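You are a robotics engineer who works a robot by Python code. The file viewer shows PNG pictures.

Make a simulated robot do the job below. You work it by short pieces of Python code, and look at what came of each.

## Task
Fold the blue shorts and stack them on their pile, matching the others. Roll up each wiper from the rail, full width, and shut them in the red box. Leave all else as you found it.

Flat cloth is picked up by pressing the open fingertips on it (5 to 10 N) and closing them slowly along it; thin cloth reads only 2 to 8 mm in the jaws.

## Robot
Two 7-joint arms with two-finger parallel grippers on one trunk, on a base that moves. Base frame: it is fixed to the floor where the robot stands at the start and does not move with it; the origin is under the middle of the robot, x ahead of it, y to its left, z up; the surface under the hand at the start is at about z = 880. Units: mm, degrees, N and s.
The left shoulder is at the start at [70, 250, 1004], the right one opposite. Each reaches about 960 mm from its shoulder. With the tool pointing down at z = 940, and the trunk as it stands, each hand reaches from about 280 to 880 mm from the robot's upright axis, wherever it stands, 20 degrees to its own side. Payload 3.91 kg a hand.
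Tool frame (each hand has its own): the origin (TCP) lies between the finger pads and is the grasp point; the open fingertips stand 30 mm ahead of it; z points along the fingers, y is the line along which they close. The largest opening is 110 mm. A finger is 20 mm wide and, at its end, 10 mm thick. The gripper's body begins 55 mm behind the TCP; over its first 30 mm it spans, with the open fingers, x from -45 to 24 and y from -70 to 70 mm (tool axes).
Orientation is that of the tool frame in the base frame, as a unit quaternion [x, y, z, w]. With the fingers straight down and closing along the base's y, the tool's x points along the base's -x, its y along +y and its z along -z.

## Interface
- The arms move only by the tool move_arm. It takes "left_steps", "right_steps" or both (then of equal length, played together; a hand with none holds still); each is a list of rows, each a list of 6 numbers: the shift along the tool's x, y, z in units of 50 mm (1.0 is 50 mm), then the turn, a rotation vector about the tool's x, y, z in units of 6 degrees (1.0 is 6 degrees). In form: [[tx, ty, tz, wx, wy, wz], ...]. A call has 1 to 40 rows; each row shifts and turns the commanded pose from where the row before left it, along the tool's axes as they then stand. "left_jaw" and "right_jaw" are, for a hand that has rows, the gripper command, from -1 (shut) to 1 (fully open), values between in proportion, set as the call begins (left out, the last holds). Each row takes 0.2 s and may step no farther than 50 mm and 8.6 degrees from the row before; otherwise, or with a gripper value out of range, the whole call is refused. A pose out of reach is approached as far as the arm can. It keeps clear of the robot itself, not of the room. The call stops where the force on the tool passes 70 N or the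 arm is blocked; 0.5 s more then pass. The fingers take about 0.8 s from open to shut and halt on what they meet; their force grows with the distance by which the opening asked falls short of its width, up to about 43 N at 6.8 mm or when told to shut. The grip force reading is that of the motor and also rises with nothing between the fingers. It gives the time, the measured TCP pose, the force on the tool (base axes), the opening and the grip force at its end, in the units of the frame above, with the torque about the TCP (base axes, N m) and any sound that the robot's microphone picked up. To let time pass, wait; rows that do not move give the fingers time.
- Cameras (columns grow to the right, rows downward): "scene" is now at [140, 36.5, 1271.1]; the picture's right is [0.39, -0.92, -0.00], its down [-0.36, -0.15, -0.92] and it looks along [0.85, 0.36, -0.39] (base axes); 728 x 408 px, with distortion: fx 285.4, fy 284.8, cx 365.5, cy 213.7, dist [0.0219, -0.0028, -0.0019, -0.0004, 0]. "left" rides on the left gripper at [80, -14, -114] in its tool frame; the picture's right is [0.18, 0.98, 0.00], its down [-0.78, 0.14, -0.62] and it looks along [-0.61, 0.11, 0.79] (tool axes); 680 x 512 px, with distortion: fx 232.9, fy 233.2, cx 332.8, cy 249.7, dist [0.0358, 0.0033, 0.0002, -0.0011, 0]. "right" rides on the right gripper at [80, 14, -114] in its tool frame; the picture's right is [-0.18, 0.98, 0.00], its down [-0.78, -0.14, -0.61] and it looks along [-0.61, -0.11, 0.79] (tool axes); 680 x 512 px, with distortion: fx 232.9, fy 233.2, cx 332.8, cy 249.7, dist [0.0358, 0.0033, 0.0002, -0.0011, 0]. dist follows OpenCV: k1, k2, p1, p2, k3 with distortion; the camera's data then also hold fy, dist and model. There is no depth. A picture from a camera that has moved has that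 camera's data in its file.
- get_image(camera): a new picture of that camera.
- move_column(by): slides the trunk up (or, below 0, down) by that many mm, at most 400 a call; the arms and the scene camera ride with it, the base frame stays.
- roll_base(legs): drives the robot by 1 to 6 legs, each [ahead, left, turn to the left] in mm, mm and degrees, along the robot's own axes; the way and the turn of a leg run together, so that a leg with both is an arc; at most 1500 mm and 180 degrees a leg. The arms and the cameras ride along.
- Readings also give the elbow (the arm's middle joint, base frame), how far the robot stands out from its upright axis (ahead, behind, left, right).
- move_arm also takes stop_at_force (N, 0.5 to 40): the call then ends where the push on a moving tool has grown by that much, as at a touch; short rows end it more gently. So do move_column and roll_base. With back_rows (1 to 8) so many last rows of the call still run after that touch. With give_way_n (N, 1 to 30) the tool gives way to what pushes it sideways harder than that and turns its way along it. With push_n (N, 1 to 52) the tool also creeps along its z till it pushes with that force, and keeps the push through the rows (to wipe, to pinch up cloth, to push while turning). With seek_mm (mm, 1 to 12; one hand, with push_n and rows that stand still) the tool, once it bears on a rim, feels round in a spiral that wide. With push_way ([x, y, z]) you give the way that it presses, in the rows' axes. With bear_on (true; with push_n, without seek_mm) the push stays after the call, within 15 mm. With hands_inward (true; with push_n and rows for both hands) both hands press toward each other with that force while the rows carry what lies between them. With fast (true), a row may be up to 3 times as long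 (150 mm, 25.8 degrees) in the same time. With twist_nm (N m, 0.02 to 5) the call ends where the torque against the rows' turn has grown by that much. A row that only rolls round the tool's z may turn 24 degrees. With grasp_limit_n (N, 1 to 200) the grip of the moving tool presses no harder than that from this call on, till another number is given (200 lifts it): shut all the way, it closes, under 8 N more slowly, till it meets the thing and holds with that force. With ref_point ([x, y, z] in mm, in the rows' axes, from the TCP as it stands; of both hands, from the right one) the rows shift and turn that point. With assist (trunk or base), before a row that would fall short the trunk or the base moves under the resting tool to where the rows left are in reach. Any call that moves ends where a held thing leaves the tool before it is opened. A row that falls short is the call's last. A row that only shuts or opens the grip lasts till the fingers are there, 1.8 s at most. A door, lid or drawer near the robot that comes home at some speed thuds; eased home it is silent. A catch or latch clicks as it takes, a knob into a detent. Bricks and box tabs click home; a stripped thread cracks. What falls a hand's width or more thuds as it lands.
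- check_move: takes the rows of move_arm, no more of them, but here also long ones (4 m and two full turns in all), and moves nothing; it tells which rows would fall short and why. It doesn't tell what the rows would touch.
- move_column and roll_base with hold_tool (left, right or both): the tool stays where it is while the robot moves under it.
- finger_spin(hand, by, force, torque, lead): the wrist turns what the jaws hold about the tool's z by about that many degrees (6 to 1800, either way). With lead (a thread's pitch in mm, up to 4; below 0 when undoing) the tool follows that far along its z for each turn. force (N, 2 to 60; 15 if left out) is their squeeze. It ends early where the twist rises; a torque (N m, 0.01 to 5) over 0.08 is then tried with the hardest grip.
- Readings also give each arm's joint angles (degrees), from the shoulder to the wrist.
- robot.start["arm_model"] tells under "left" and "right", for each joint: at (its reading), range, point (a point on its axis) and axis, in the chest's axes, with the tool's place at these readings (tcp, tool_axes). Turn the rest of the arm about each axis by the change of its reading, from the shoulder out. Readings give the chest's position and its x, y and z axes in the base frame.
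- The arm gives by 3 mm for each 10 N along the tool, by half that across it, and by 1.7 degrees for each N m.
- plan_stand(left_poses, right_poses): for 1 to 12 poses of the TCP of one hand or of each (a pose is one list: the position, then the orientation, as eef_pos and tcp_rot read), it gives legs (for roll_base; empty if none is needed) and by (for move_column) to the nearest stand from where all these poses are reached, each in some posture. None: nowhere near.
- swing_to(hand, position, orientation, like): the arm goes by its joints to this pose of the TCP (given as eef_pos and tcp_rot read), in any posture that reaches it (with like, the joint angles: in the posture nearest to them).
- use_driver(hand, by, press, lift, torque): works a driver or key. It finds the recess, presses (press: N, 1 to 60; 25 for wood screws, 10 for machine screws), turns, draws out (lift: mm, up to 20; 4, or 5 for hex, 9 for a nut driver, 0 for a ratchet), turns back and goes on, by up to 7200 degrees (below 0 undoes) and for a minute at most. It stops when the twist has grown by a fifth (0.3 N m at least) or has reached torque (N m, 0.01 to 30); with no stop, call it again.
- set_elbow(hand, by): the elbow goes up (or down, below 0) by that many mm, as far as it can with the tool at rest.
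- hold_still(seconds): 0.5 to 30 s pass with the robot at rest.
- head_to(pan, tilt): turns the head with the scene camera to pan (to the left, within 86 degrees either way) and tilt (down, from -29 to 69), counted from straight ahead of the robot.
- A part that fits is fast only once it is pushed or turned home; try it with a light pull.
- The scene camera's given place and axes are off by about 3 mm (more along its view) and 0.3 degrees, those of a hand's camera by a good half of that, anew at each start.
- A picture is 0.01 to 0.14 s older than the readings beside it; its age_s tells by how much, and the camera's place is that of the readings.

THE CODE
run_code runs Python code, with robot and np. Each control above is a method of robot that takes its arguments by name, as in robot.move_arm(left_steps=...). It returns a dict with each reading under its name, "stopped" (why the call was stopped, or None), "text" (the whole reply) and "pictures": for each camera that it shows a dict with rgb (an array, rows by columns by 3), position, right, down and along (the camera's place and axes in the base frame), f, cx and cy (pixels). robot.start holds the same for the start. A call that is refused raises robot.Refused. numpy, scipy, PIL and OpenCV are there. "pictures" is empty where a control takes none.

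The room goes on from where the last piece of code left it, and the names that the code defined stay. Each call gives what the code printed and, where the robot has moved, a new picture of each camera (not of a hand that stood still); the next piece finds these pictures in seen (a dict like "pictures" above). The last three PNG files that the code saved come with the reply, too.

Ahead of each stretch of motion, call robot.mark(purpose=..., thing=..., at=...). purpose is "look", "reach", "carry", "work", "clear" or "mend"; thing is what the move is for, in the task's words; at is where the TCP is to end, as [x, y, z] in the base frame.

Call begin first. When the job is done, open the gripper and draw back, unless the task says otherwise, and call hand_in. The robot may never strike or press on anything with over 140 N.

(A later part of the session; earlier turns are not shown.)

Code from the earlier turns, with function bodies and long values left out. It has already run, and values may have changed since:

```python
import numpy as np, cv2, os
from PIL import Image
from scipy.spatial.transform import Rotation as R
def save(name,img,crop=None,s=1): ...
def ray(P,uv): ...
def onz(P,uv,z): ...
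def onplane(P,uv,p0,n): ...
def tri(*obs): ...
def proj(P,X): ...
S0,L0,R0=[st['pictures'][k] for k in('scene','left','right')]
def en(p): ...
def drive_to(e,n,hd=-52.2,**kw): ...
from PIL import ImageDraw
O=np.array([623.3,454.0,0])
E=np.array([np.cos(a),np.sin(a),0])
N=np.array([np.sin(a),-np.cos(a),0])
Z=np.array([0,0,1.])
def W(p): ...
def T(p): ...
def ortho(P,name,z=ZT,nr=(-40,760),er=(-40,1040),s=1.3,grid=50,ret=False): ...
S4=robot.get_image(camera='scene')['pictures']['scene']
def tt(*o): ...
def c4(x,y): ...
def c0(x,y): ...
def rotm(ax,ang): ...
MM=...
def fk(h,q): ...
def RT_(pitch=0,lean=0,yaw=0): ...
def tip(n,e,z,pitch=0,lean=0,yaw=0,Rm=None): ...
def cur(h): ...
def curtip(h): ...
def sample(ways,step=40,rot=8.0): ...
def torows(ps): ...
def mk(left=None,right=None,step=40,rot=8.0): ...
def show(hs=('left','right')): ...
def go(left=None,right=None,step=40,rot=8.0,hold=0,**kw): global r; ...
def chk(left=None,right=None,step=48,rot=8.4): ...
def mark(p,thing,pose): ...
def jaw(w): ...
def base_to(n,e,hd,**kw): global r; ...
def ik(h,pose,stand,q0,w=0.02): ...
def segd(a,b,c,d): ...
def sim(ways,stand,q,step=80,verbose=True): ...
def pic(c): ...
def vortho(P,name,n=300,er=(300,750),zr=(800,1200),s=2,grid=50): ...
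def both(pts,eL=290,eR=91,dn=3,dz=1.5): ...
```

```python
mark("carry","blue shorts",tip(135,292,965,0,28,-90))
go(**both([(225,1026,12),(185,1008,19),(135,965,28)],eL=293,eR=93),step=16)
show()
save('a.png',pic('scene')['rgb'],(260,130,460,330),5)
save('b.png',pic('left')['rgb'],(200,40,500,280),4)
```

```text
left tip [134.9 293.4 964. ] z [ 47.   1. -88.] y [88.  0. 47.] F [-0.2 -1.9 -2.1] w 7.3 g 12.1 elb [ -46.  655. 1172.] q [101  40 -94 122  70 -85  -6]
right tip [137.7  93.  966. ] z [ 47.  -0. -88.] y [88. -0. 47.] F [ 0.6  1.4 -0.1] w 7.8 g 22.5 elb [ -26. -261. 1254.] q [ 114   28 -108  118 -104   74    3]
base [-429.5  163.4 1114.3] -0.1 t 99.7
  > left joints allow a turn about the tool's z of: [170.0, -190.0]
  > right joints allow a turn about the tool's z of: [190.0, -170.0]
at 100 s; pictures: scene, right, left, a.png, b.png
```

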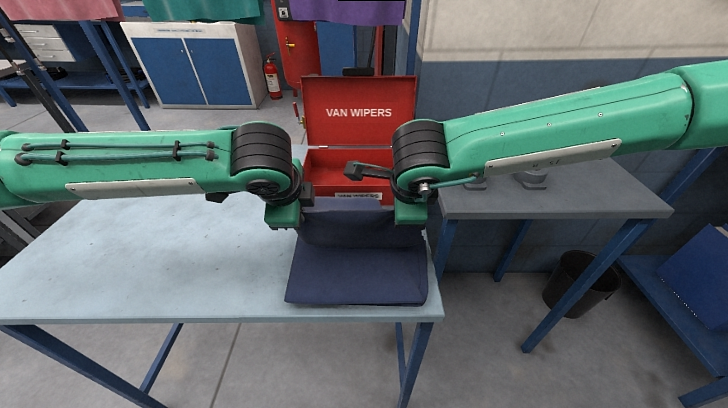

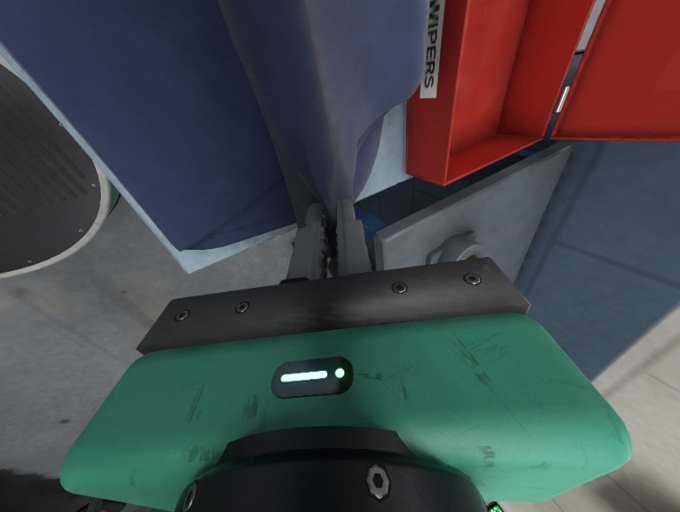

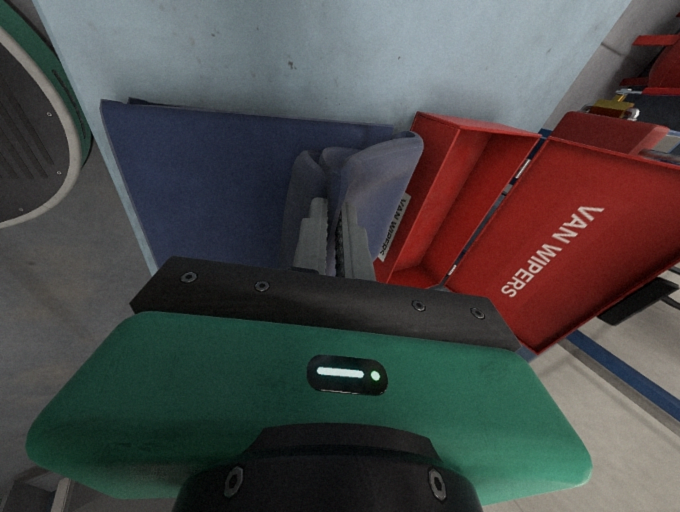

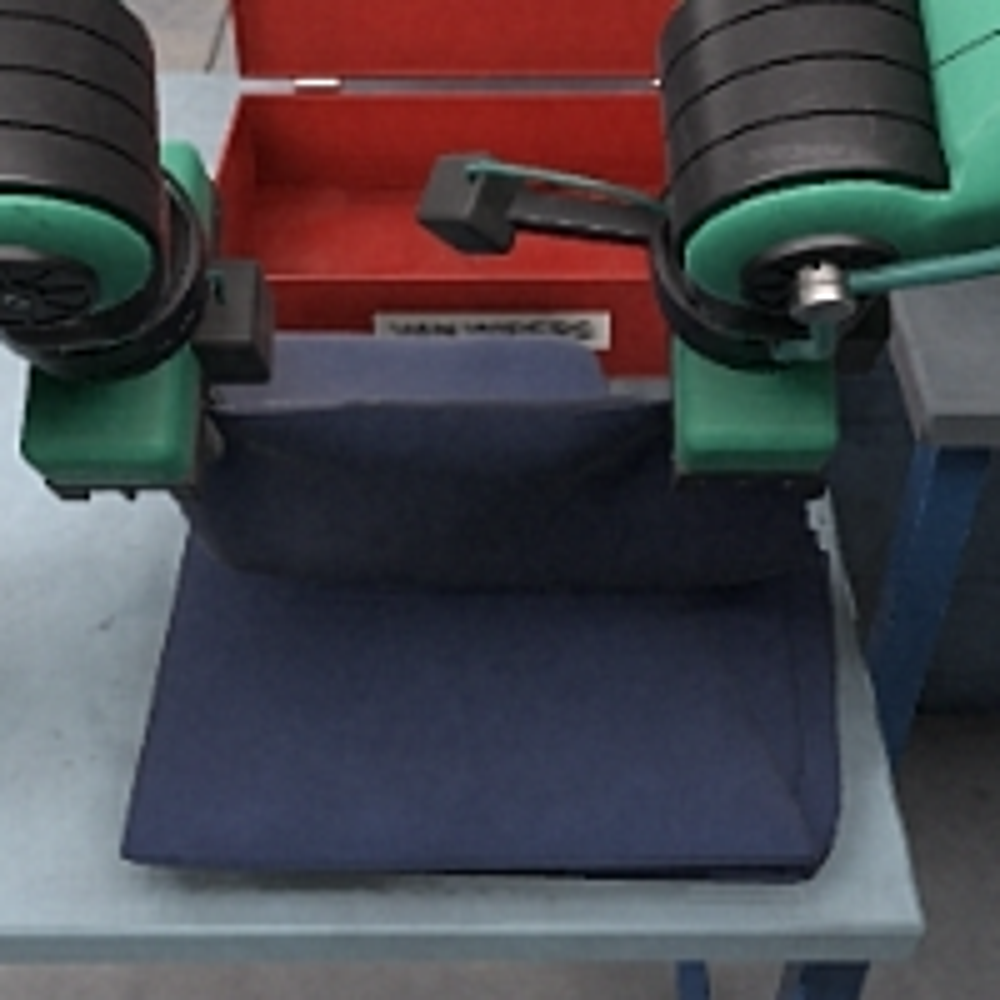

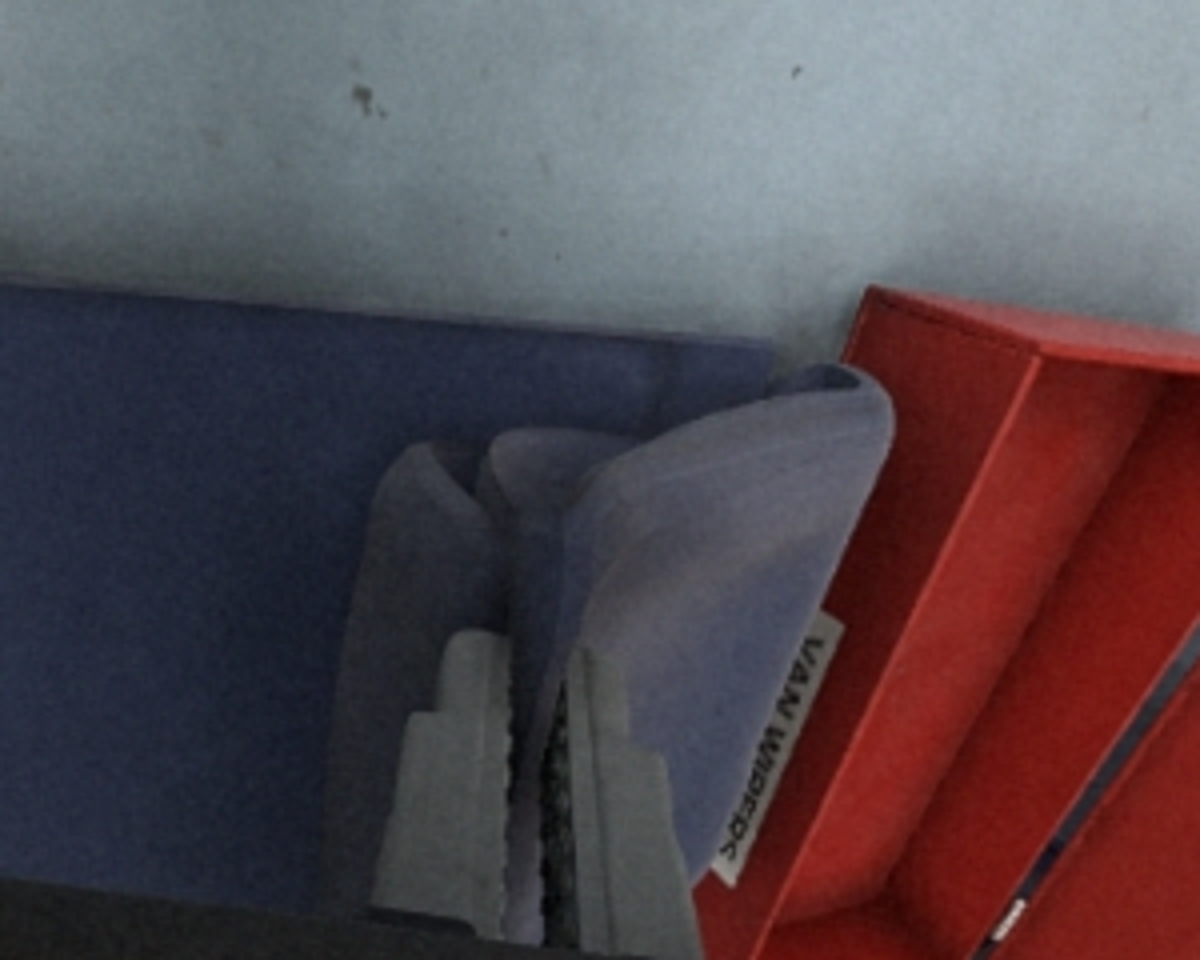

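```python
a=both([(88,915,40),(42,866,50)],eL=296,eR=96,dn=1)
chk(**a)
mark("carry","blue shorts",a['left'][-1])
go(**a,step=16)
show()
ortho(pic('scene'),'a.png',z=852,er=(-50,400),nr=(-50,400),s=2.5)
ortho(pic('left'),'b.png',z=852,er=(-50,400),nr=(-50,400),s=2.5)
```

```text
every row is in reach
left tip [ 42.5 295.3 867.5] z [ 77.  -0. -64.] y [64.  0. 77.] F [ 0.3 -0.3 -1.1] w 7.3 g 12.5 elb [ -35.  645. 1087.] q [  86   38 -111  144   22  -96   20]
right tip [ 42.6  96.5 867.9] z [ 77.   0. -64.] y [64.  0. 77.] F [ 0.9 -0.1  0.7] w 7.6 g 21.2 elb [  21. -196. 1183.] q [ 102   18 -122  138 -146   93   40]
base [-429.6  163.4 1114.9] -0.1 t 103.0
  > left joints allow a turn about the tool's z of: [230.0, -250.0]
  > right joints allow a turn about the tool's z of: [160.0, -250.0]
at 103 s; pictures: scene, right, left, a.png, b.png
```

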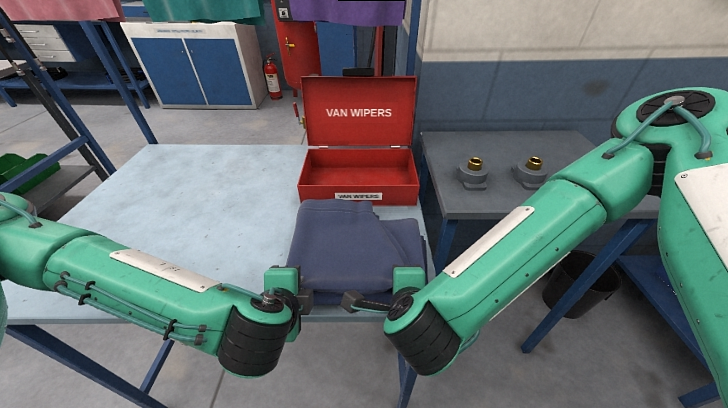

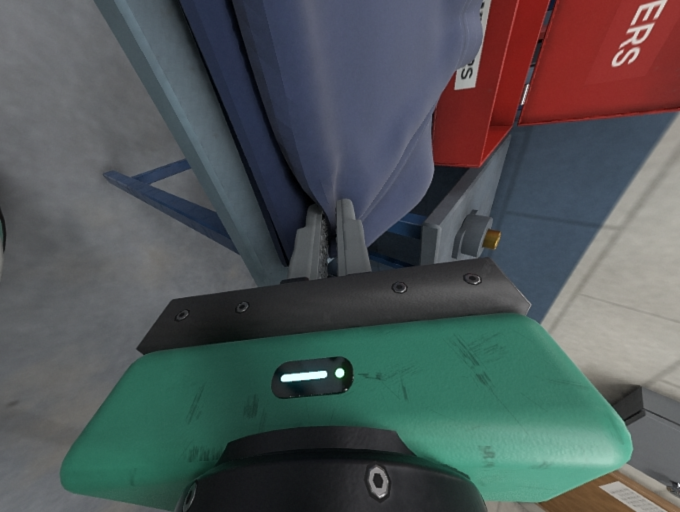

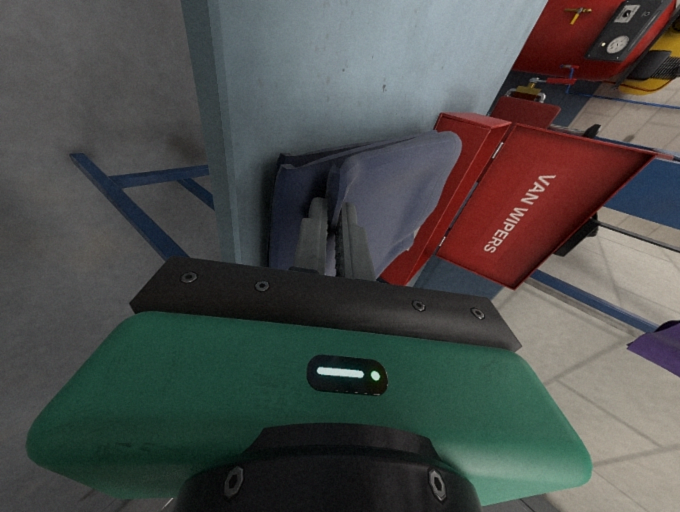

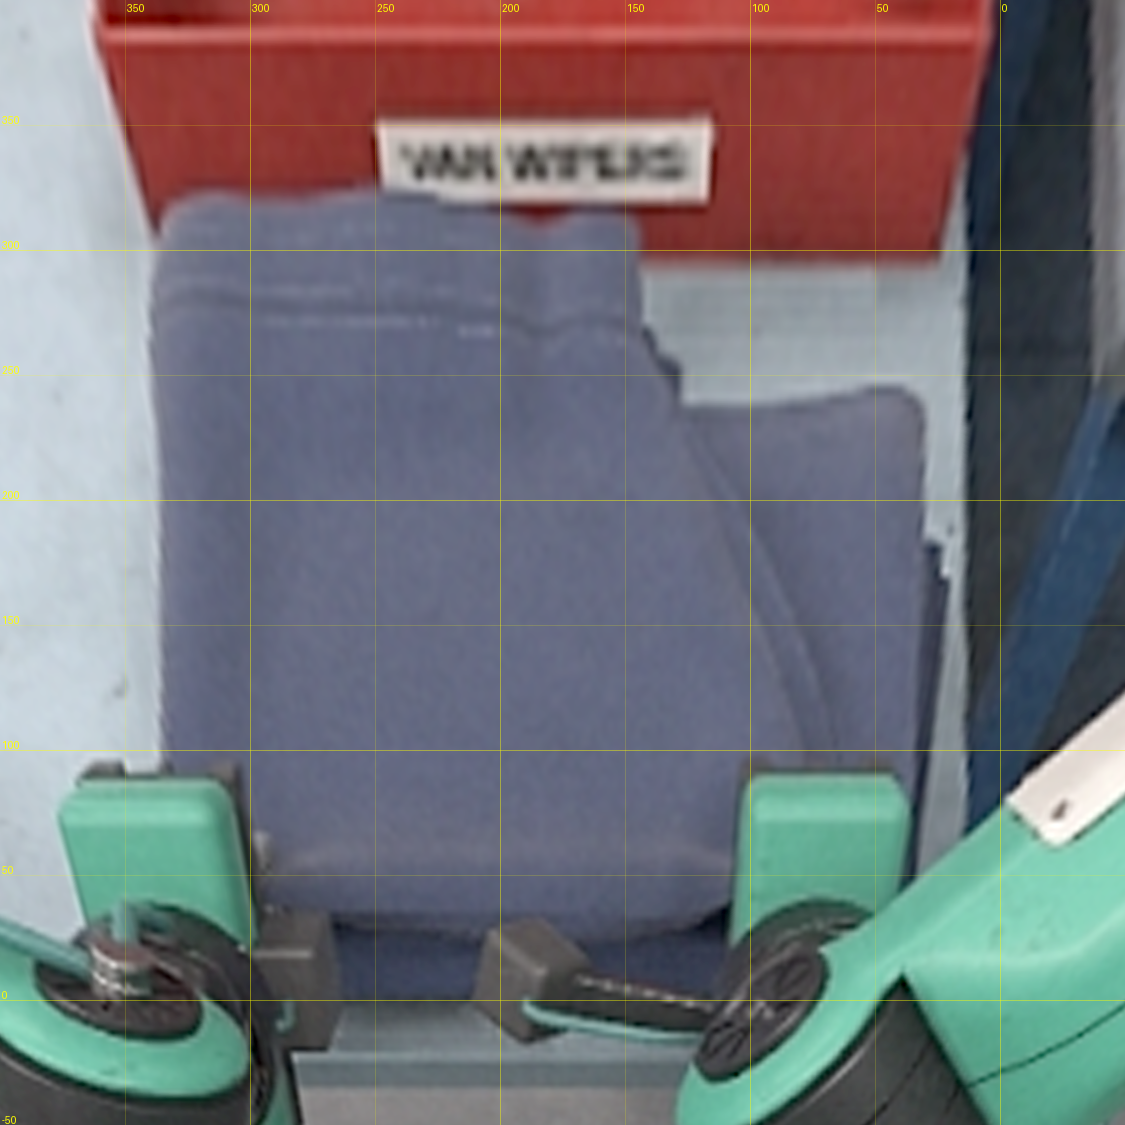

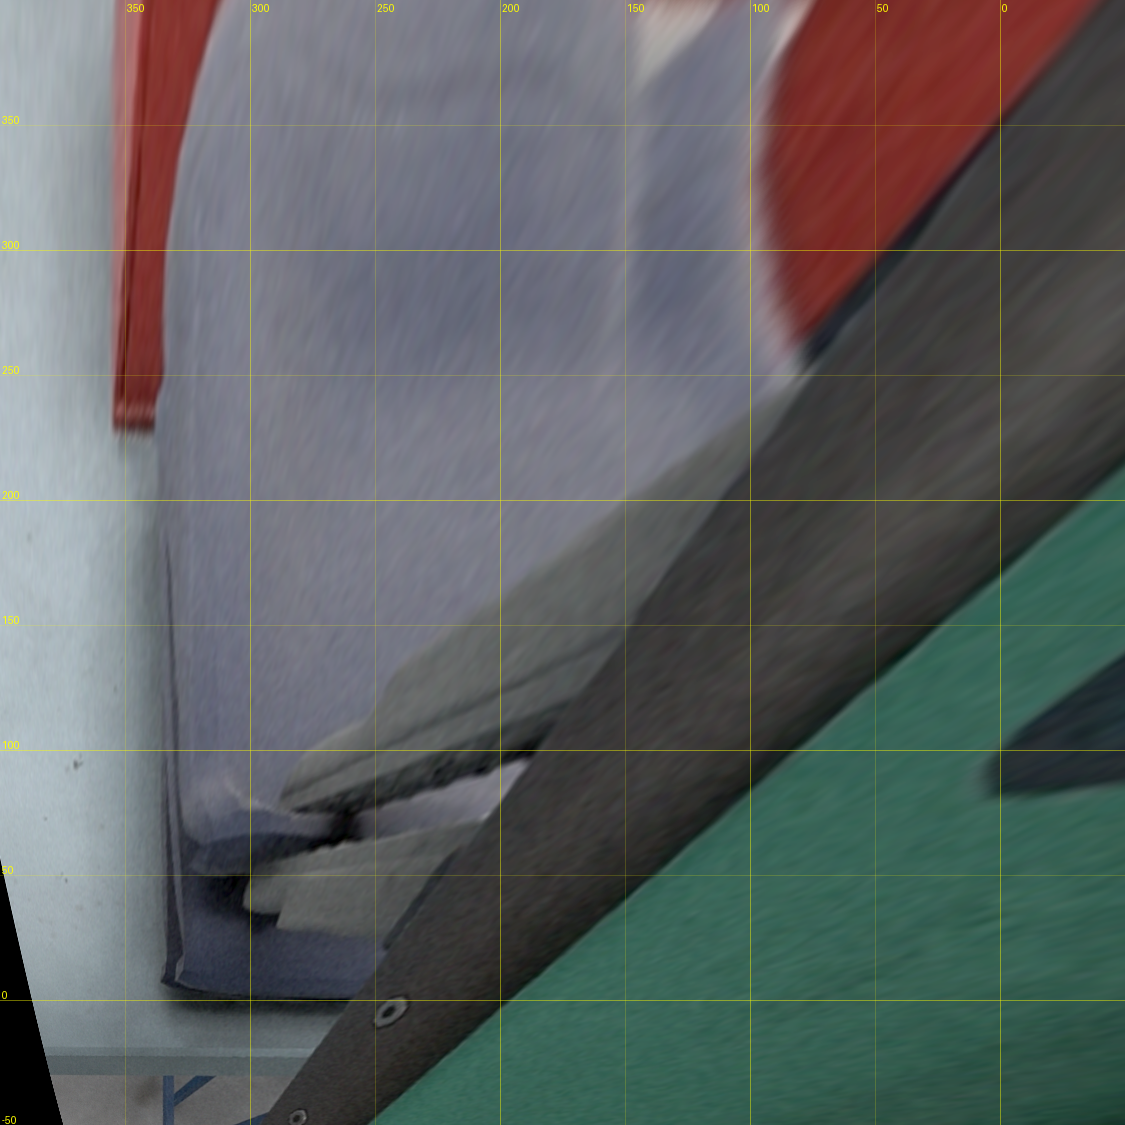

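```python
a=both([(30,864,44)],eL=291,eR=91,dn=0)
chk(**a)
mark("carry","blue shorts",a['left'][-1])
go(**a,step=10)
show()
mark("clear","blue shorts",tip(-40,291,870,0,44,-90))
go(**both([(29,867,44)],eL=291,eR=91,dn=0),hold=2,left_jaw=jaw(30),right_jaw=jaw(30))
r=robot.roll_base(legs=[[-70,0,0]])
show()
ortho(pic('scene'),'a.png',z=855,er=(-50,400),nr=(-50,400),s=2.5)
```

```text
every row is in reach
left tip [ 29.7 291.4 864.1] z [ 69.  -0. -72.] y [72.  0. 69.] F [ 0.2 -0.8  0.4] w 7.3 g 13.0 elb [ -34.  645. 1090.] q [  87   38 -108  144   30  -95   19]
right tip [ 30.5  90.8 865.8] z [ 70.   0. -72.] y [72. -1. 70.] F [1.7 1.5 1.4] w 7.6 g 21.6 elb [  14. -211. 1189.] q [ 103   20 -120  139 -140   89   38]
base [-429.5  163.5 1114.9] -0.1 t 104.1
  > left joints allow a turn about the tool's z of: [230.0, -250.0]
  > right joints allow a turn about the tool's z of: [180.0, -250.0]
left tip [-37.7 290.6 866.7] z [ 69.   0. -72.] y [72. -0. 69.] F [-0.5 -0.1 -1. ] w 30.5 g 0.0 elb [-100.  642. 1092.] q [  87   38 -107  144   31  -96   19]
right tip [-38.4  90.8 867.9] z [ 69.  -0. -72.] y [72.  0. 69.] F [0.6 0.  0.4] w 29.7 g 0.1 elb [ -53. -209. 1191.] q [ 103   20 -120  139 -139   90   38]
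base [-496.5  158.5 1114.9] 0.0 t 106.3
at 106 s; pictures: scene, right, left, a.png
```

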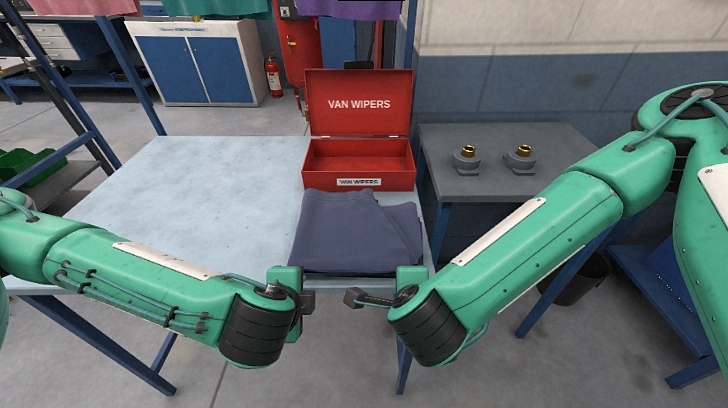

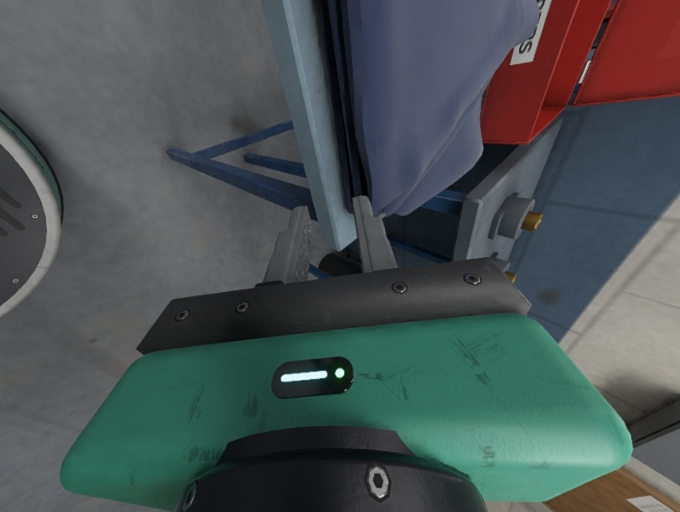

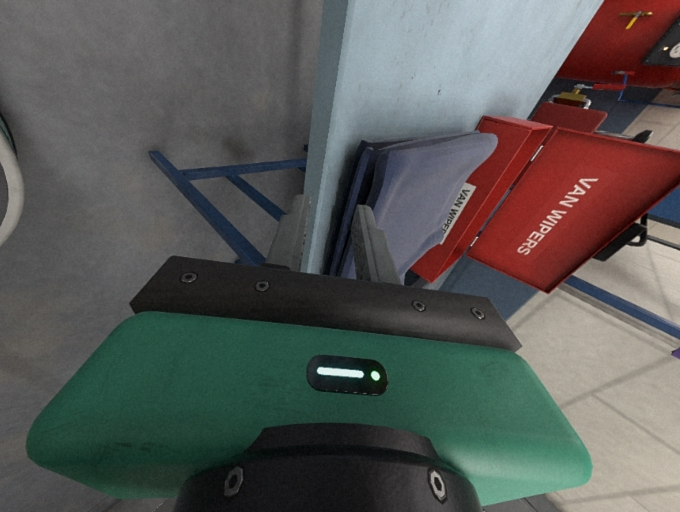

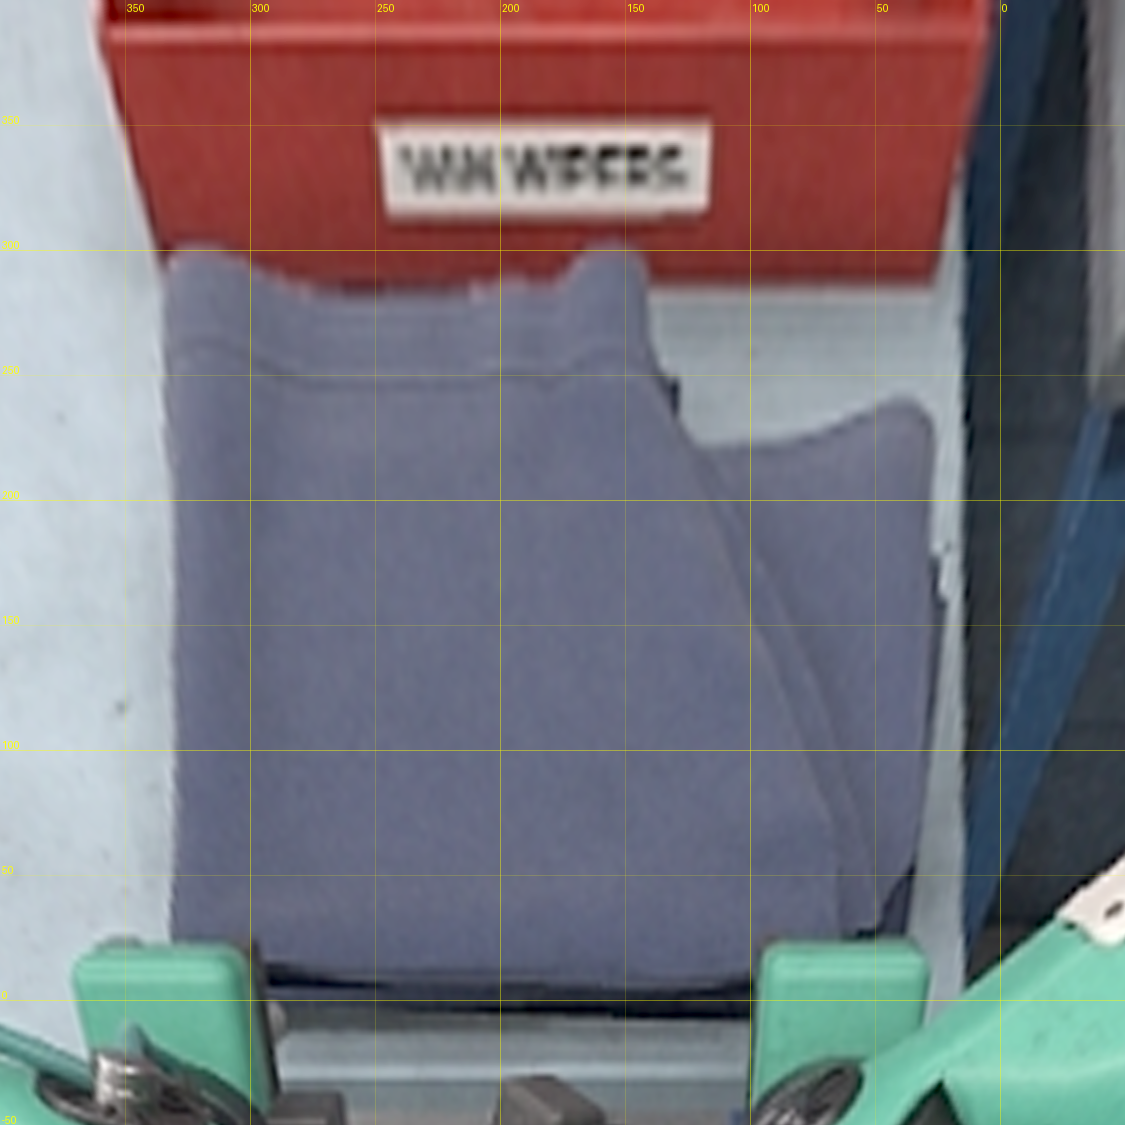

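```python
def Rside(h,psi,inc,phi):
    s=1 if h=='left' else -1
    z=np.array([0,-s,0.]);x=np.array([np.cos(np.radians(phi)),0,np.sin(np.radians(phi))]);M=np.stack([x,np.cross(z,x),z],1)
    return (R.from_euler('z',s*psi,degrees=True)*R.from_euler('x',s*inc,degrees=True)).as_matrix()@M
def side(h,n,e,z,psi,inc,phi): return tip(n,e,z,Rm=Rside(h,psi,inc,phi))
def iks(h,pose,stand,N=40,seed=0):
    rng=np.random.default_rng(seed);rg=MM[h]['rng'];out=[]
    for i in range(N):
        q0=rg[:,0]+(rg[:,1]-rg[:,0])*rng.random(7)
        q,er,pts=ik(h,pose,stand,q0,w=0.002)
        if er<0.5: out.append((q,pts[3]))
    return out
for zc in (1004,1114):
  for nb in(-330,-430):
    print('== zc',zc,'nb',nb)
    for q,el in sorted(iks('left',side('left',465,90,1245,45,0,90),(nb,0,0,zc),N=30),key=lambda t:(np.sign(t[0][5]),t[1][2])):
        print(q.round().astype(int),el.round())
```

```text
== zc 1004 nb -330
[ 78 -17  23  79  30 -83 146] [117. 140. 946.]
[-64 143  85  79 117 -14 172] [  35.  475. 1147.]
[ 131   33 -121   79 -157   -9  101] [   3.  453. 1224.]
[ -49  147   59   79 -157   -9  101] [   3.  453. 1224.]
[  75    0    0   79 -132   72  -19] [128. 247. 922.]
[  77   12  -17   79 -120   61  -10] [123. 328. 936.]
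[  79   17  -24   79 -115   56   -7] [118. 358. 949.]
[  79  -19   26   79 -153   84  -36] [115. 129. 953.]
[  82  -23   33   79 -158   86  -40] [107. 103. 969.]
[  88   29  -48   79 -101   40    0] [  93.  432. 1009.]
[108  37 -83  79 -77  20  -1] [  50.  474. 1113.]
[109  37 -84  79 -77  20  -1] [  49.  474. 1114.]
[110  37 -86  79 -74  19  -2] [  46.  475. 1122.]
[-66 143  88  79 -67  16  -6] [  38.  475. 1140.]
[-66 143  88  79 -67  16  -6] [  38.  475. 1140.]
[-63 143  82  79 -58  13 -11] [  31.  474. 1157.]
[ 120   37 -102   79  -51   12  -16] [  27.  472. 1166.]
[-56 144  71  79 -30   9 -34] [  18.  467. 1189.]
[ 129   34 -119   79   12    8  -69] [   6.  457. 1216.]
== zc 1004 nb -430
[ 87  -9  19  50  39 -67 139] [  33.  196. 1003.]
[ 121   21 -119   50 -164  -22  108] [ -33.  376. 1192.]
[  85    1   -3   50 -124   59  -34] [ 37. 255. 995.]
[  86   -2    4   50 -129   62  -36] [ 36. 236. 995.]
[  88  -11   25   50 -146   68  -44] [  31.  182. 1009.]
[ 91  15 -39  50 -93  43 -27] [  25.  344. 1029.]
[  94  -19   48   50 -164   73  -54] [  18.  136. 1044.]
[100  22 -66  50 -67  32 -30] [   7.  381. 1079.]
[102  23 -73  50 -59  30 -33] [   2.  386. 1093.]
[103  23 -74  50 -57  29 -33] [   1.  387. 1096.]
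[110  24 -92  50 -31  24 -45] [ -13.  392. 1136.]
[113  23 -98  50 -22  23 -50] [ -17.  391. 1148.]
[118 -23 110  50 151  70 -79] [ -28.  110. 1173.]
[118 -23 110  50 151  70 -79] [ -28.  110. 1173.]
[ 128   15 -142   50   54   28  -92] [ -48.  341. 1234.]
[129 -14 147  50 124  60 -92] [ -52.  163. 1241.]
== zc 1114 nb -330
[ 67 -23  28  87  29 -84 137] [ 86. 104. 985.]
[  95   40  -79   87   85  -15 -172] [  52.  494. 1149.]
[ -66  140   73   87 -140   -1   68] [  31.  490. 1241.]
[ -66  140   73   87 -140   -1   68] [  31.  490. 1241.]
[ 114   40 -108   87 -135   -1   63] [  31.  490. 1241.]
[ -63  141   68   87 -100   -3   31] [  27.  485. 1257.]
[-59 143  61  87 -92  -7  27] [  23.  478. 1277.]
[  61    0    0   87 -131   68  -24] [ 97. 247. 941.]
[  64   14  -18   87 -120   55  -13] [ 94. 343. 960.]
[  64   16  -20   87 -119   53  -12] [ 93. 354. 965.]
[  67  -23   28   87 -151   84  -44] [ 86. 102. 987.]
[  67  -23   28   87 -151   84  -44] [ 86. 102. 987.]
[  69   25  -33   87 -112   43   -5] [  85.  410. 1001.]
[ 95  40 -78  87 -95  15   8] [  52.  493. 1146.]
[106  41 -95  87 -87   7   9] [  40.  496. 1199.]
[106  41 -95  87 -87   6   9] [  40.  496. 1202.]
[ 111   40 -103   87  -69    2   -4] [  34.  493. 1228.]
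[ -66  140   73   87   39    1 -111] [  31.  490. 1241.]
[ -66  140   72   87   44    1 -116] [  31.  490. 1241.]
== zc 1114 nb -430
[ 75 -14  25  60  37 -69 131] [  19.  164. 1031.]
[ 110   27 -109   60 -164  -15   94] [ -19.  416. 1232.]
[ 117   24 -125   60 -128  -19   71] [ -27.  397. 1275.]
[  72   -3    4   60 -127   60  -39] [  23.  233. 1011.]
[  72    4   -8   60 -118   54  -35] [  23.  274. 1012.]
[  76  -16   31   60 -148   71  -52] [  17.  148. 1040.]
[ 78  18 -38  60 -95  38 -28] [  15.  364. 1054.]
[  82  -23   49   60 -161   75  -61] [   9.  107. 1078.]
[ 92  27 -71  60 -62  22 -35] [   0.  416. 1134.]
[ 93  28 -73  60 -59  21 -36] [  -1.  418. 1138.]
[ 98  29 -84  60 -41  17 -46] [  -7.  423. 1168.]
[104  28 -97  60 -13  14 -65] [ -13.  423. 1202.]
[ 111   27 -112   60   24   15  -92] [ -21.  413. 1241.]
[119 -23 131  60 145  70 -99] [ -32.  107. 1287.]
[119 -23 131  60 145  70 -99] [ -32.  107. 1287.]
[ 125  -17  147   60  134   64 -106] [ -38.  142. 1322.]
at 106 s; pictures: none, as the robot has not moved
```

```python
robot.mark(purpose="look",thing="purple wiper",at=list(r['left_eef_pos']))
r=robot.head_to(pan=0,tilt=30)
S7=pic('scene')
save('a.png',S7['rgb'],(180,0,460,110),6)
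save('b.png',S0['rgb'],(360,60,480,120),12)
print(T(S7['position']))
```

```text
[-351.3  162.1 1371.1]
at 107 s; pictures: scene, a.png, b.png
```

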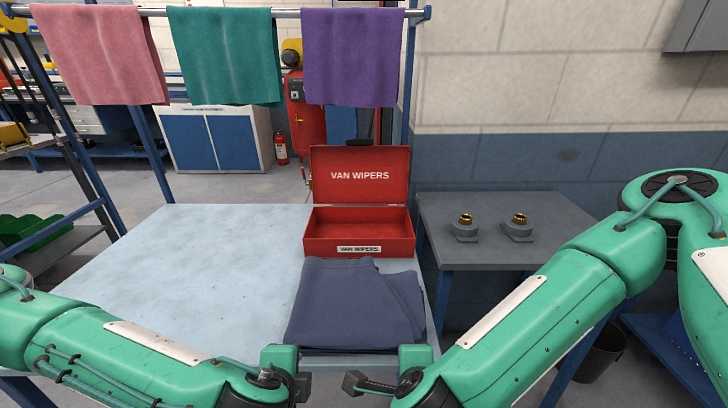

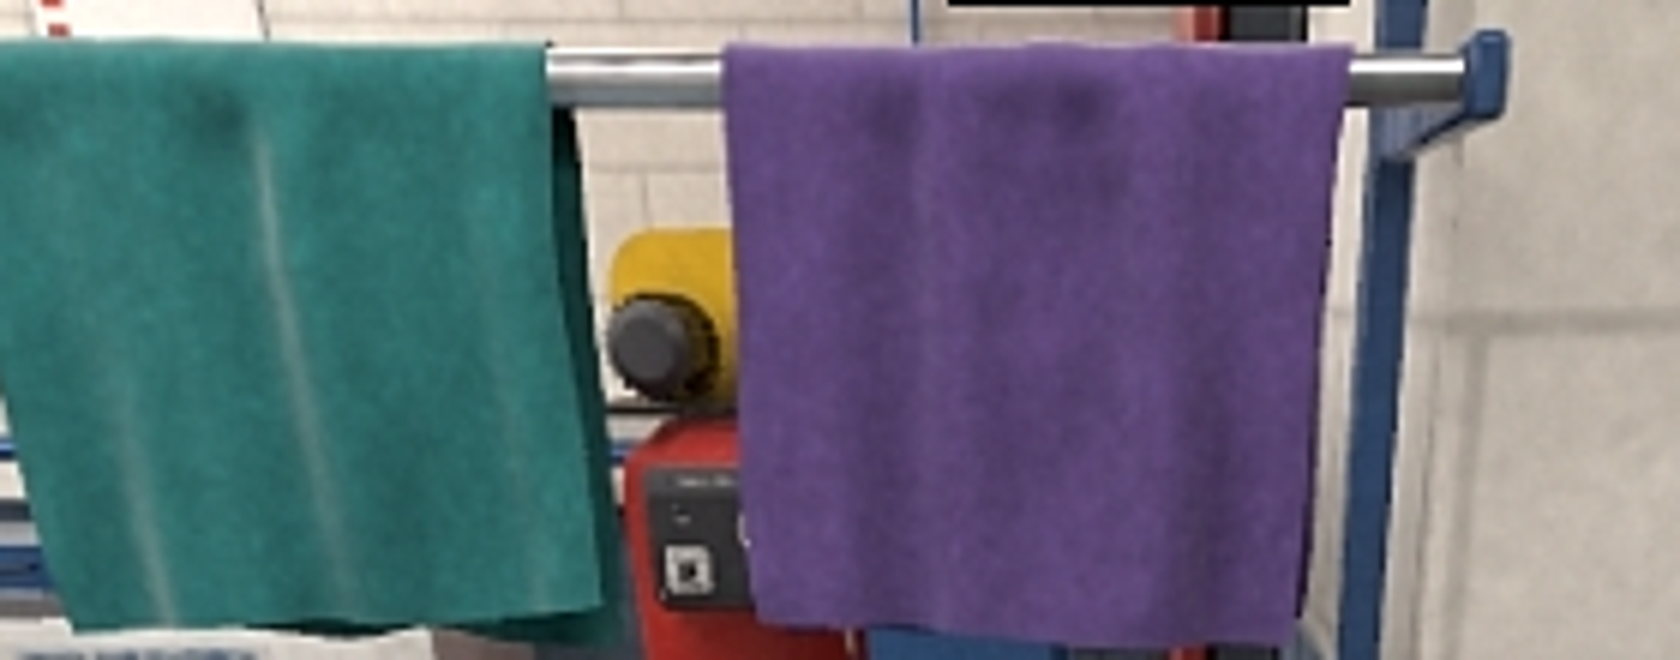

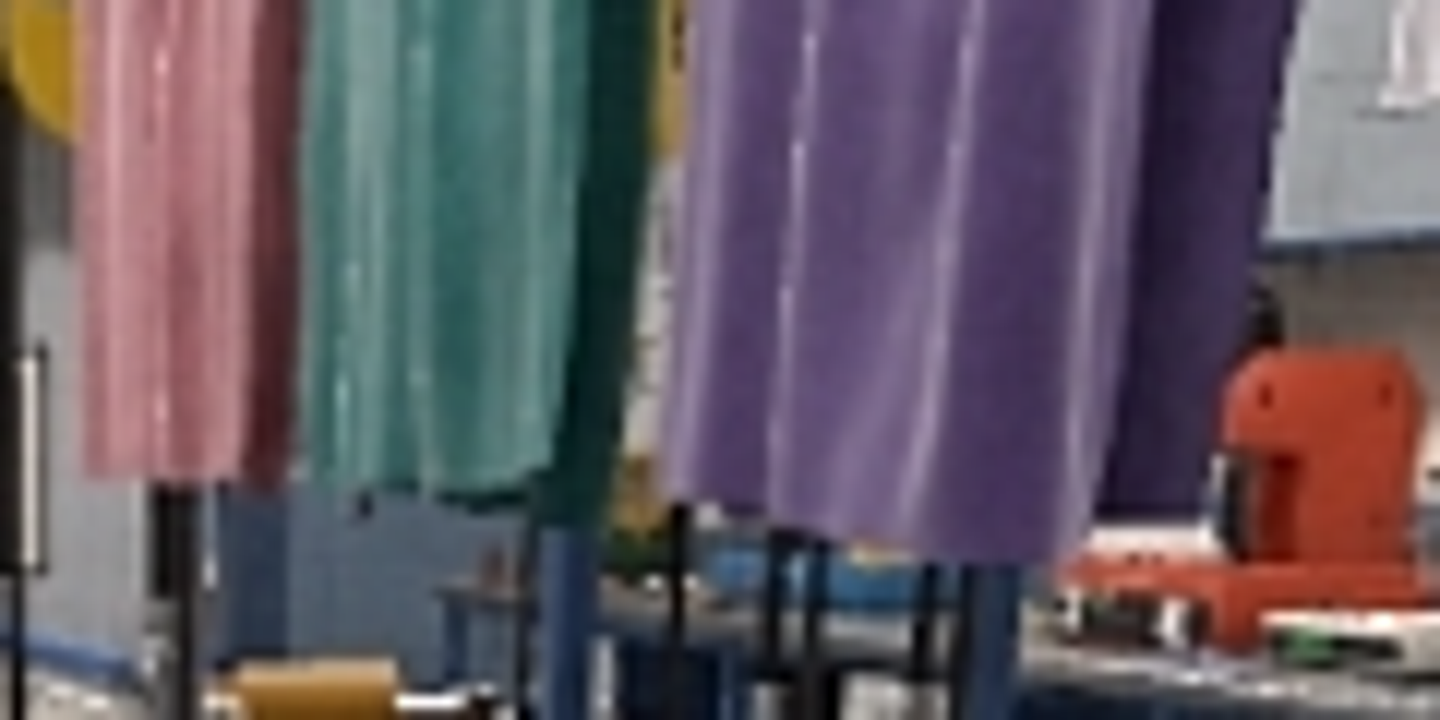

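```python
def c7(x,y): return (180+x/6-.5+1/12,y/6-.5+1/12)
def cb(x,y): return (360+x/12-.5,60+y/12-.5)
print('pur FL',tt((S7,c7(757,622)),(S0,cb(660,498)),(S4,c4(1039,564))))
print('pur FR',tt((S7,c7(1293,643)),(S0,cb(1085,562)),(S4,c4(1327,573))))
print('pur RR',tt((S7,c7(1302,612)),(S0,cb(1215,515))))
print('gr FR',tt((S7,c7(601,605)),(S0,cb(548,466)),(S4,c4(957,555))))
print('gr RR',tt((S7,c7(622,643)),(S0,cb(605,525))))
print('gr FL',tt((S7,c7(72,632)),(S0,cb(300,478)),(S4,c4(682,567))))
def pair(c,half,n,z,psi,inc,phi): return dict(left=side('left',n,c+half,z,psi,inc,phi),right=side('right',n,c-half,z,psi,inc,phi))
def seq(keys,sub=1):
    """keys: rows of c,half,n,z,psi,inc,phi -> waypoint lists, split so that each turn is under 40 deg"""
    K=np.array(keys,float);out=[K[0]]
    for a,b in zip(K[:-1],K[1:]):
        m=max(sub,int(np.ceil(np.abs(b-a)[4:].max()/40)))
        out+=[a+(b-a)*(i+1)/m for i in range(m)]
    ps=[pair(*k) for k in out]
    return {h:[p[h] for p in ps] for h in('left','right')}
for nb,zc in[(-400,1114),(-400,1050),(-450,1114)]:
    print('==',nb,zc)
    stand=(nb,0,0,zc)
    q={'left':np.array([90,28,-70,70,100,-25,-160.]),'right':np.array([90,28,-70,70,-80,25,-160.])}
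    K=[(0,88,465,1248,45,0,70),(0,88,465,1248,45,0,70),(0,88,350,1250,10,0,10),(0,88,300,1250,0,0,-150),(0,88,200,1230,0,0,-240),(0,88,380,1150,0,0,-280),(0,88,200,950,0,15,-330),(0,88,70,842,0,35,-385)]
    for a,b in zip(K[:-1],K[1:]): q=sim(seq([a,b]),stand,q)
```

```text
pur FL (array([ 460.,  318., 1241.]), [2.5, 1.1, 2.3])
pur FR (array([ 456.,   81., 1234.]), [0.9, 0.9, 1.1])
pur RR (array([ 483.,   75., 1243.]), [0.7, 0.7])
gr FR (array([ 455.,  386., 1248.]), [1.0, 0.3, 0.8])
gr RR (array([ 474.,  385., 1231.]), [1.0, 1.0])
gr FL (array([ 455.,  618., 1238.]), [2.7, 2.5, 1.5])
== -400 1114
err 6.2 clear 167 ('left', array([  86,   29,  -60,   71,   90,  -26, -172]), array([  24.,  429., 1098.])) ('right', array([ 109,   32, -103,   69,   -2,    9,  -52]), array([  -1., -445., 1223.]))
err 6.7 clear 167 ('left', array([  75,   24,  -33,   68,  120,  -65, -148]), array([  27.,  405., 1036.])) ('right', array([ 111,   36, -108,   68,   17,   51,   -8]), array([ -20., -469., 1232.]))
err 0.0 clear 223 ('left', array([ 85,  35, -58,  71, 151, -62,  -1]), array([   3.,  466., 1095.])) ('right', array([ 127,   29, -139,   71,   45,   68,  137]), array([ -41., -435., 1317.]))
err 90.2 clear 226 ('left', array([ 89,  50, -72,  95, 164, -47,  84]), array([ -62.,  544., 1117.])) ('right', array([ 139,   39, -147,  112,   82,   48,  172]), array([-114., -497., 1342.]))
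err 118.0 clear 226 ('left', array([ 86,  27, -73,  49, 164, -70, 110]), array([  30.,  416., 1096.])) ('right', array([ 79,  25, -56,  49, 147, -73, 116]), array([  33., -402., 1059.]))
err 0.0 clear 219 ('left', array([ 82,  51, -95,  96, 163, -43, 151]), array([ -68.,  547., 1075.])) ('right', array([ 68,  50, -75,  96, 146, -47, 163]), array([ -79., -544., 1017.]))
err 81.1 clear 190 ('left', array([  85,   59, -119,  119,  164,  -17,  172]), array([-115.,  584., 1087.])) ('right', array([  85,   59, -119,  119,  164,  -17,  172]), array([-115., -585., 1086.]))
== -400 1050
err 6.1 clear 167 ('left', array([  90,   26,  -57,   66,   90,  -32, -172]), array([  32.,  412., 1065.])) ('right', array([ 115,   29, -106,   65,   -8,   13,  -41]), array([  -7., -429., 1199.]))
err 6.1 clear 167 ('left', array([  81,   22,  -31,   63,  117,  -68, -144]), array([  40.,  389., 1013.])) ('right', array([ 115,   34, -106,   63,   13,   53,    0]), array([ -21., -457., 1192.]))
err 0.0 clear 223 ('left', array([ 89,  32, -53,  66, 146, -66,   6]), array([  15.,  446., 1058.])) ('right', array([ 130,   29, -136,   66,   43,   69,  145]), array([ -49., -430., 1268.]))
err 105.0 clear 226 ('left', array([ 96,  48, -72,  92, 164, -49,  90]), array([ -55.,  535., 1086.])) ('right', array([ 145,   39, -147,  112,   89,   46,  172]), array([-140., -491., 1305.]))
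err 105.0 clear 226 ('left', array([ 91,  26, -73,  47, 164, -71, 114]), array([  33.,  409., 1066.])) ('right', array([ 91,  26, -73,  47, 164, -71, 114]), array([  34., -410., 1066.]))
err 0.0 clear 219 ('left', array([ 88,  52, -94,  98, 162, -44, 158]), array([ -70.,  551., 1043.])) ('right', array([ 88,  52, -95,  98, 162, -44, 158]), array([ -70., -552., 1043.]))
err 102.2 clear 190 ('left', array([  92,   62, -119,  123,  164,  -17,  172]), array([-132.,  595., 1048.])) ('right', array([  92,   62, -119,  123,  164,  -17,  172]), array([-131., -596., 1047.]))
== -450 1114
err 23.8 clear 167 ('left', array([  89,   24,  -63,   61,   90,  -24, -172]), array([ -12.,  398., 1116.])) ('right', array([102,  25, -93,  53, -20,  18, -42]), array([ -21., -402., 1191.]))
err 24.8 clear 167 ('left', array([  78,   14,  -20,   52,  107,  -76, -153]), array([   2.,  338., 1050.])) ('right', array([102,  29, -93,  52,   1,  58,   0]), array([ -33., -428., 1191.]))
err 0.0 clear 223 ('left', array([ 79,  21, -34,  56, 127, -77,   4]), array([  -9.,  381., 1060.])) ('right', array([ 115,   28, -122,   56,   30,   69,  147]), array([ -52., -423., 1258.]))
err 99.9 clear 226 ('left', array([ 75,  38, -48,  84, 142, -59,  97]), array([ -68.,  486., 1047.])) ('right', array([ 136,   36, -147,  104,   83,   50,  172]), array([-140., -475., 1340.]))
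err 129.3 clear 226 ('left', array([ 88,  12, -55,  18, 146, -87, 108]), array([  12.,  313., 1110.])) ('right', array([ 88,  12, -58,  18, 149, -86, 108]), array([  11., -316., 1111.]))
err 0.0 clear 219 ('left', array([ 68,  44, -73,  85, 146, -53, 162]), array([-102.,  515., 1011.])) ('right', array([ 70,  45, -76,  85, 148, -52, 160]), array([-100., -517., 1020.]))
err 87.5 clear 190 ('left', array([  83,   55, -114,  110,  164,  -23,  172]), array([-145.,  569., 1078.])) ('right', array([  83,   55, -114,  110,  164,  -23,  172]), array([-144., -569., 1078.]))
at 107 s; pictures: none, as the robot has not moved
```

```python
def pair(c,half,n,z,psi,inc,phi): return dict(left=side('left',n,c+half,z,psi,inc,phi+180),right=side('right',n,c-half,z,psi,inc,phi+180))
def sim1(keys,stand,q,h='left'):
    for a,b in zip(keys[:-1],keys[1:]):
        print('   ',b[2:],end=' ')
        q=sim({h:seq([a,b])[h]},stand,q)
    return q
for nb,zc in[(-380,1114),(-380,1200),(-430,1200),(-380,1280)]:
    print('==',nb,zc)
    stand=(nb,0,0,zc)
    q={'left':ik('left',pair(0,88,465,1248,45,0,70)['left'],stand,np.array([70,25,-50,70,-90,35,-160.]))[0]}
    K=[(0,88,465,1248,45,0,70),(0,88,465,1248,45,0,70),(0,88,350,1250,10,0,10),(0,88,300,1250,0,0,-150),(0,88,200,1230,0,0,-240),(0,88,380,1150,0,0,-280),(0,88,200,950,0,10,-330),(0,88,100,880,0,20,-370),(0,88,70,845,0,35,-380),(0,88,70,845,0,35,-410)]
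    q=sim1(K,stand,q)
```

```text
== -380 1114
    (465, 1248, 45, 0, 70) err 0.0 clear 1000000000 ('left', array([  81,   29,  -52,   75,  -94,   30, -172]), array([  41.,  430., 1072.]))
    (350, 1250, 10, 0, 10) err 0.0 clear 1000000000 ('left', array([  75,   28,  -37,   73,  -57,   61, -147]), array([  36.,  429., 1036.]))
    (300, 1250, 0, 0, -150) err 0.0 clear 1000000000 ('left', array([ 88,  39, -65,  76, -23,  58,  -3]), array([   8.,  488., 1111.]))
    (200, 1230, 0, 0, -240) err 0.0 clear 1000000000 ('left', array([100,  53, -86,  99,  -3,  44,  75]), array([ -63.,  559., 1160.]))
    (380, 1150, 0, 0, -280) err 0.0 clear 1000000000 ('left', array([ 95,  32, -95,  57,   5,  65, 101]), array([  35.,  444., 1145.]))
    (200, 950, 0, 10, -330) err 0.0 clear 1000000000 ('left', array([  94,   51, -114,   99,    8,   42,  129]), array([ -45.,  547., 1124.]))
    (100, 880, 0, 20, -370) err 0.0 clear 1000000000 ('left', array([ 103,   52, -133,  115,   13,   28,  156]), array([ -62.,  558., 1160.]))
    (70, 845, 0, 35, -380) err 0.0 clear 1000000000 ('left', array([ 114,   44, -147,  122,   15,   16,  168]), array([ -38.,  519., 1222.]))
    (70, 845, 0, 35, -410) err 19.4 clear 1000000000 ('left', array([ 113,   44, -147,  124,   39,   12,  172]), array([ -36.,  520., 1213.]))
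== -380 1200
    (465, 1248, 45, 0, 70) err 2.7 clear 1000000000 ('left', array([  79,   34,  -65,   78,  -90,   17, -172]), array([  24.,  458., 1148.]))
    (350, 1250, 10, 0, 10) err 7.8 clear 1000000000 ('left', array([  61,   22,  -22,   76,  -70,   68, -148]), array([  23.,  390., 1035.]))
    (300, 1250, 0, 0, -150) err 0.0 clear 1000000000 ('left', array([ 68,  35, -44,  79, -42,  63,   1]), array([   5.,  465., 1090.]))
    (200, 1230, 0, 0, -240) err 0.0 clear 1000000000 ('left', array([ 73,  52, -63, 102, -23,  46,  81]), array([ -61.,  553., 1136.]))
    (380, 1150, 0, 0, -280) err 0.0 clear 1000000000 ('left', array([ 78,  31, -73,  56, -16,  66, 104]), array([  33.,  438., 1134.]))
    (200, 950, 0, 10, -330) err 0.0 clear 1000000000 ('left', array([ 68,  50, -91,  93, -12,  44, 136]), array([ -60.,  543., 1101.]))
    (100, 880, 0, 20, -370) err 0.0 clear 1000000000 ('left', array([  76,   55, -112,  108,  -10,   28,  168]), array([ -77.,  566., 1135.]))
    (70, 845, 0, 35, -380) err 0.0 clear 1000000000 ('left', array([  96,   46, -138,  115,    1,   14,  172]), array([ -27.,  529., 1216.]))
    (70, 845, 0, 35, -410) err 1.1 clear 1000000000 ('left', array([ 102,   40, -147,  115,   34,   16,  172]), array([  -6.,  501., 1249.]))
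== -430 1200
    (465, 1248, 45, 0, 70) err 18.4 clear 1000000000 ('left', array([  82,   29,  -68,   69,  -90,   16, -172]), array([  -7.,  427., 1161.]))
    (350, 1250, 10, 0, 10) err 23.5 clear 1000000000 ('left', array([  65,   12,  -12,   62,  -79,   77, -154]), array([  -1.,  330., 1052.]))
    (300, 1250, 0, 0, -150) err 0.0 clear 1000000000 ('left', array([ 65,  20, -24,  66, -62,  78,   4]), array([ -11.,  377., 1061.]))
    (200, 1230, 0, 0, -240) err 0.0 clear 1000000000 ('left', array([ 59,  36, -36,  91, -48,  61,  97]), array([ -73.,  477., 1045.]))
    (380, 1150, 0, 0, -280) err 0.0 clear 1000000000 ('left', array([ 74,  16, -44,  34, -44,  82, 108]), array([  14.,  348., 1110.]))
    (200, 950, 0, 10, -330) err 0.0 clear 1000000000 ('left', array([ 49,  40, -57,  83, -42,  57, 156]), array([-117.,  495., 1003.]))
    (100, 880, 0, 20, -370) err 0.0 clear 1000000000 ('left', array([  74,   51, -107,  100,  -13,   34,  172]), array([-109.,  549., 1125.]))
    (70, 845, 0, 35, -380) err 0.0 clear 1000000000 ('left', array([  96,   42, -137,  107,    4,   20,  172]), array([ -59.,  509., 1222.]))
    (70, 845, 0, 35, -410) err 9.1 clear 1000000000 ('left', array([ 102,   37, -147,  108,   37,   21,  172]), array([ -41.,  481., 1252.]))
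== -380 1280
    (465, 1248, 45, 0, 70) err 7.1 clear 1000000000 ('left', array([  77,   36,  -73,   80,  -90,    7, -172]), array([  15.,  467., 1210.]))
    (350, 1250, 10, 0, 10) err 17.1 clear 1000000000 ('left', array([  51,   15,  -13,   77,  -78,   74, -154]), array([   1.,  351., 1054.]))
    (300, 1250, 0, 0, -150) err 0.0 clear 1000000000 ('left', array([ 54,  27, -28,  80, -57,  71,   1]), array([ -11.,  421., 1083.]))
    (200, 1230, 0, 0, -240) err 0.0 clear 1000000000 ('left', array([ 51,  45, -43, 101, -41,  52,  86]), array([ -77.,  522., 1108.]))
    (380, 1150, 0, 0, -280) err 0.0 clear 1000000000 ('left', array([ 64,  25, -53,  53, -35,  72, 105]), array([  23.,  407., 1132.]))
    (200, 950, 0, 10, -330) err 0.0 clear 1000000000 ('left', array([ 46,  44, -68,  85, -32,  51, 142]), array([ -92.,  514., 1078.]))
    (100, 880, 0, 20, -370) err 0.0 clear 1000000000 ('left', array([ 54,  52, -94, 100, -25,  33, 172]), array([-101.,  553., 1128.]))
    (70, 845, 0, 35, -380) err 0.0 clear 1000000000 ('left', array([  80,   46, -129,  107,   -7,   15,  172]), array([ -30.,  525., 1219.]))
    (70, 845, 0, 35, -410) err 0.0 clear 1000000000 ('left', array([  87,   40, -140,  107,   27,   16,  172]), array([  -2.,  499., 1252.]))
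at 107 s; pictures: none, as the robot has not moved
```

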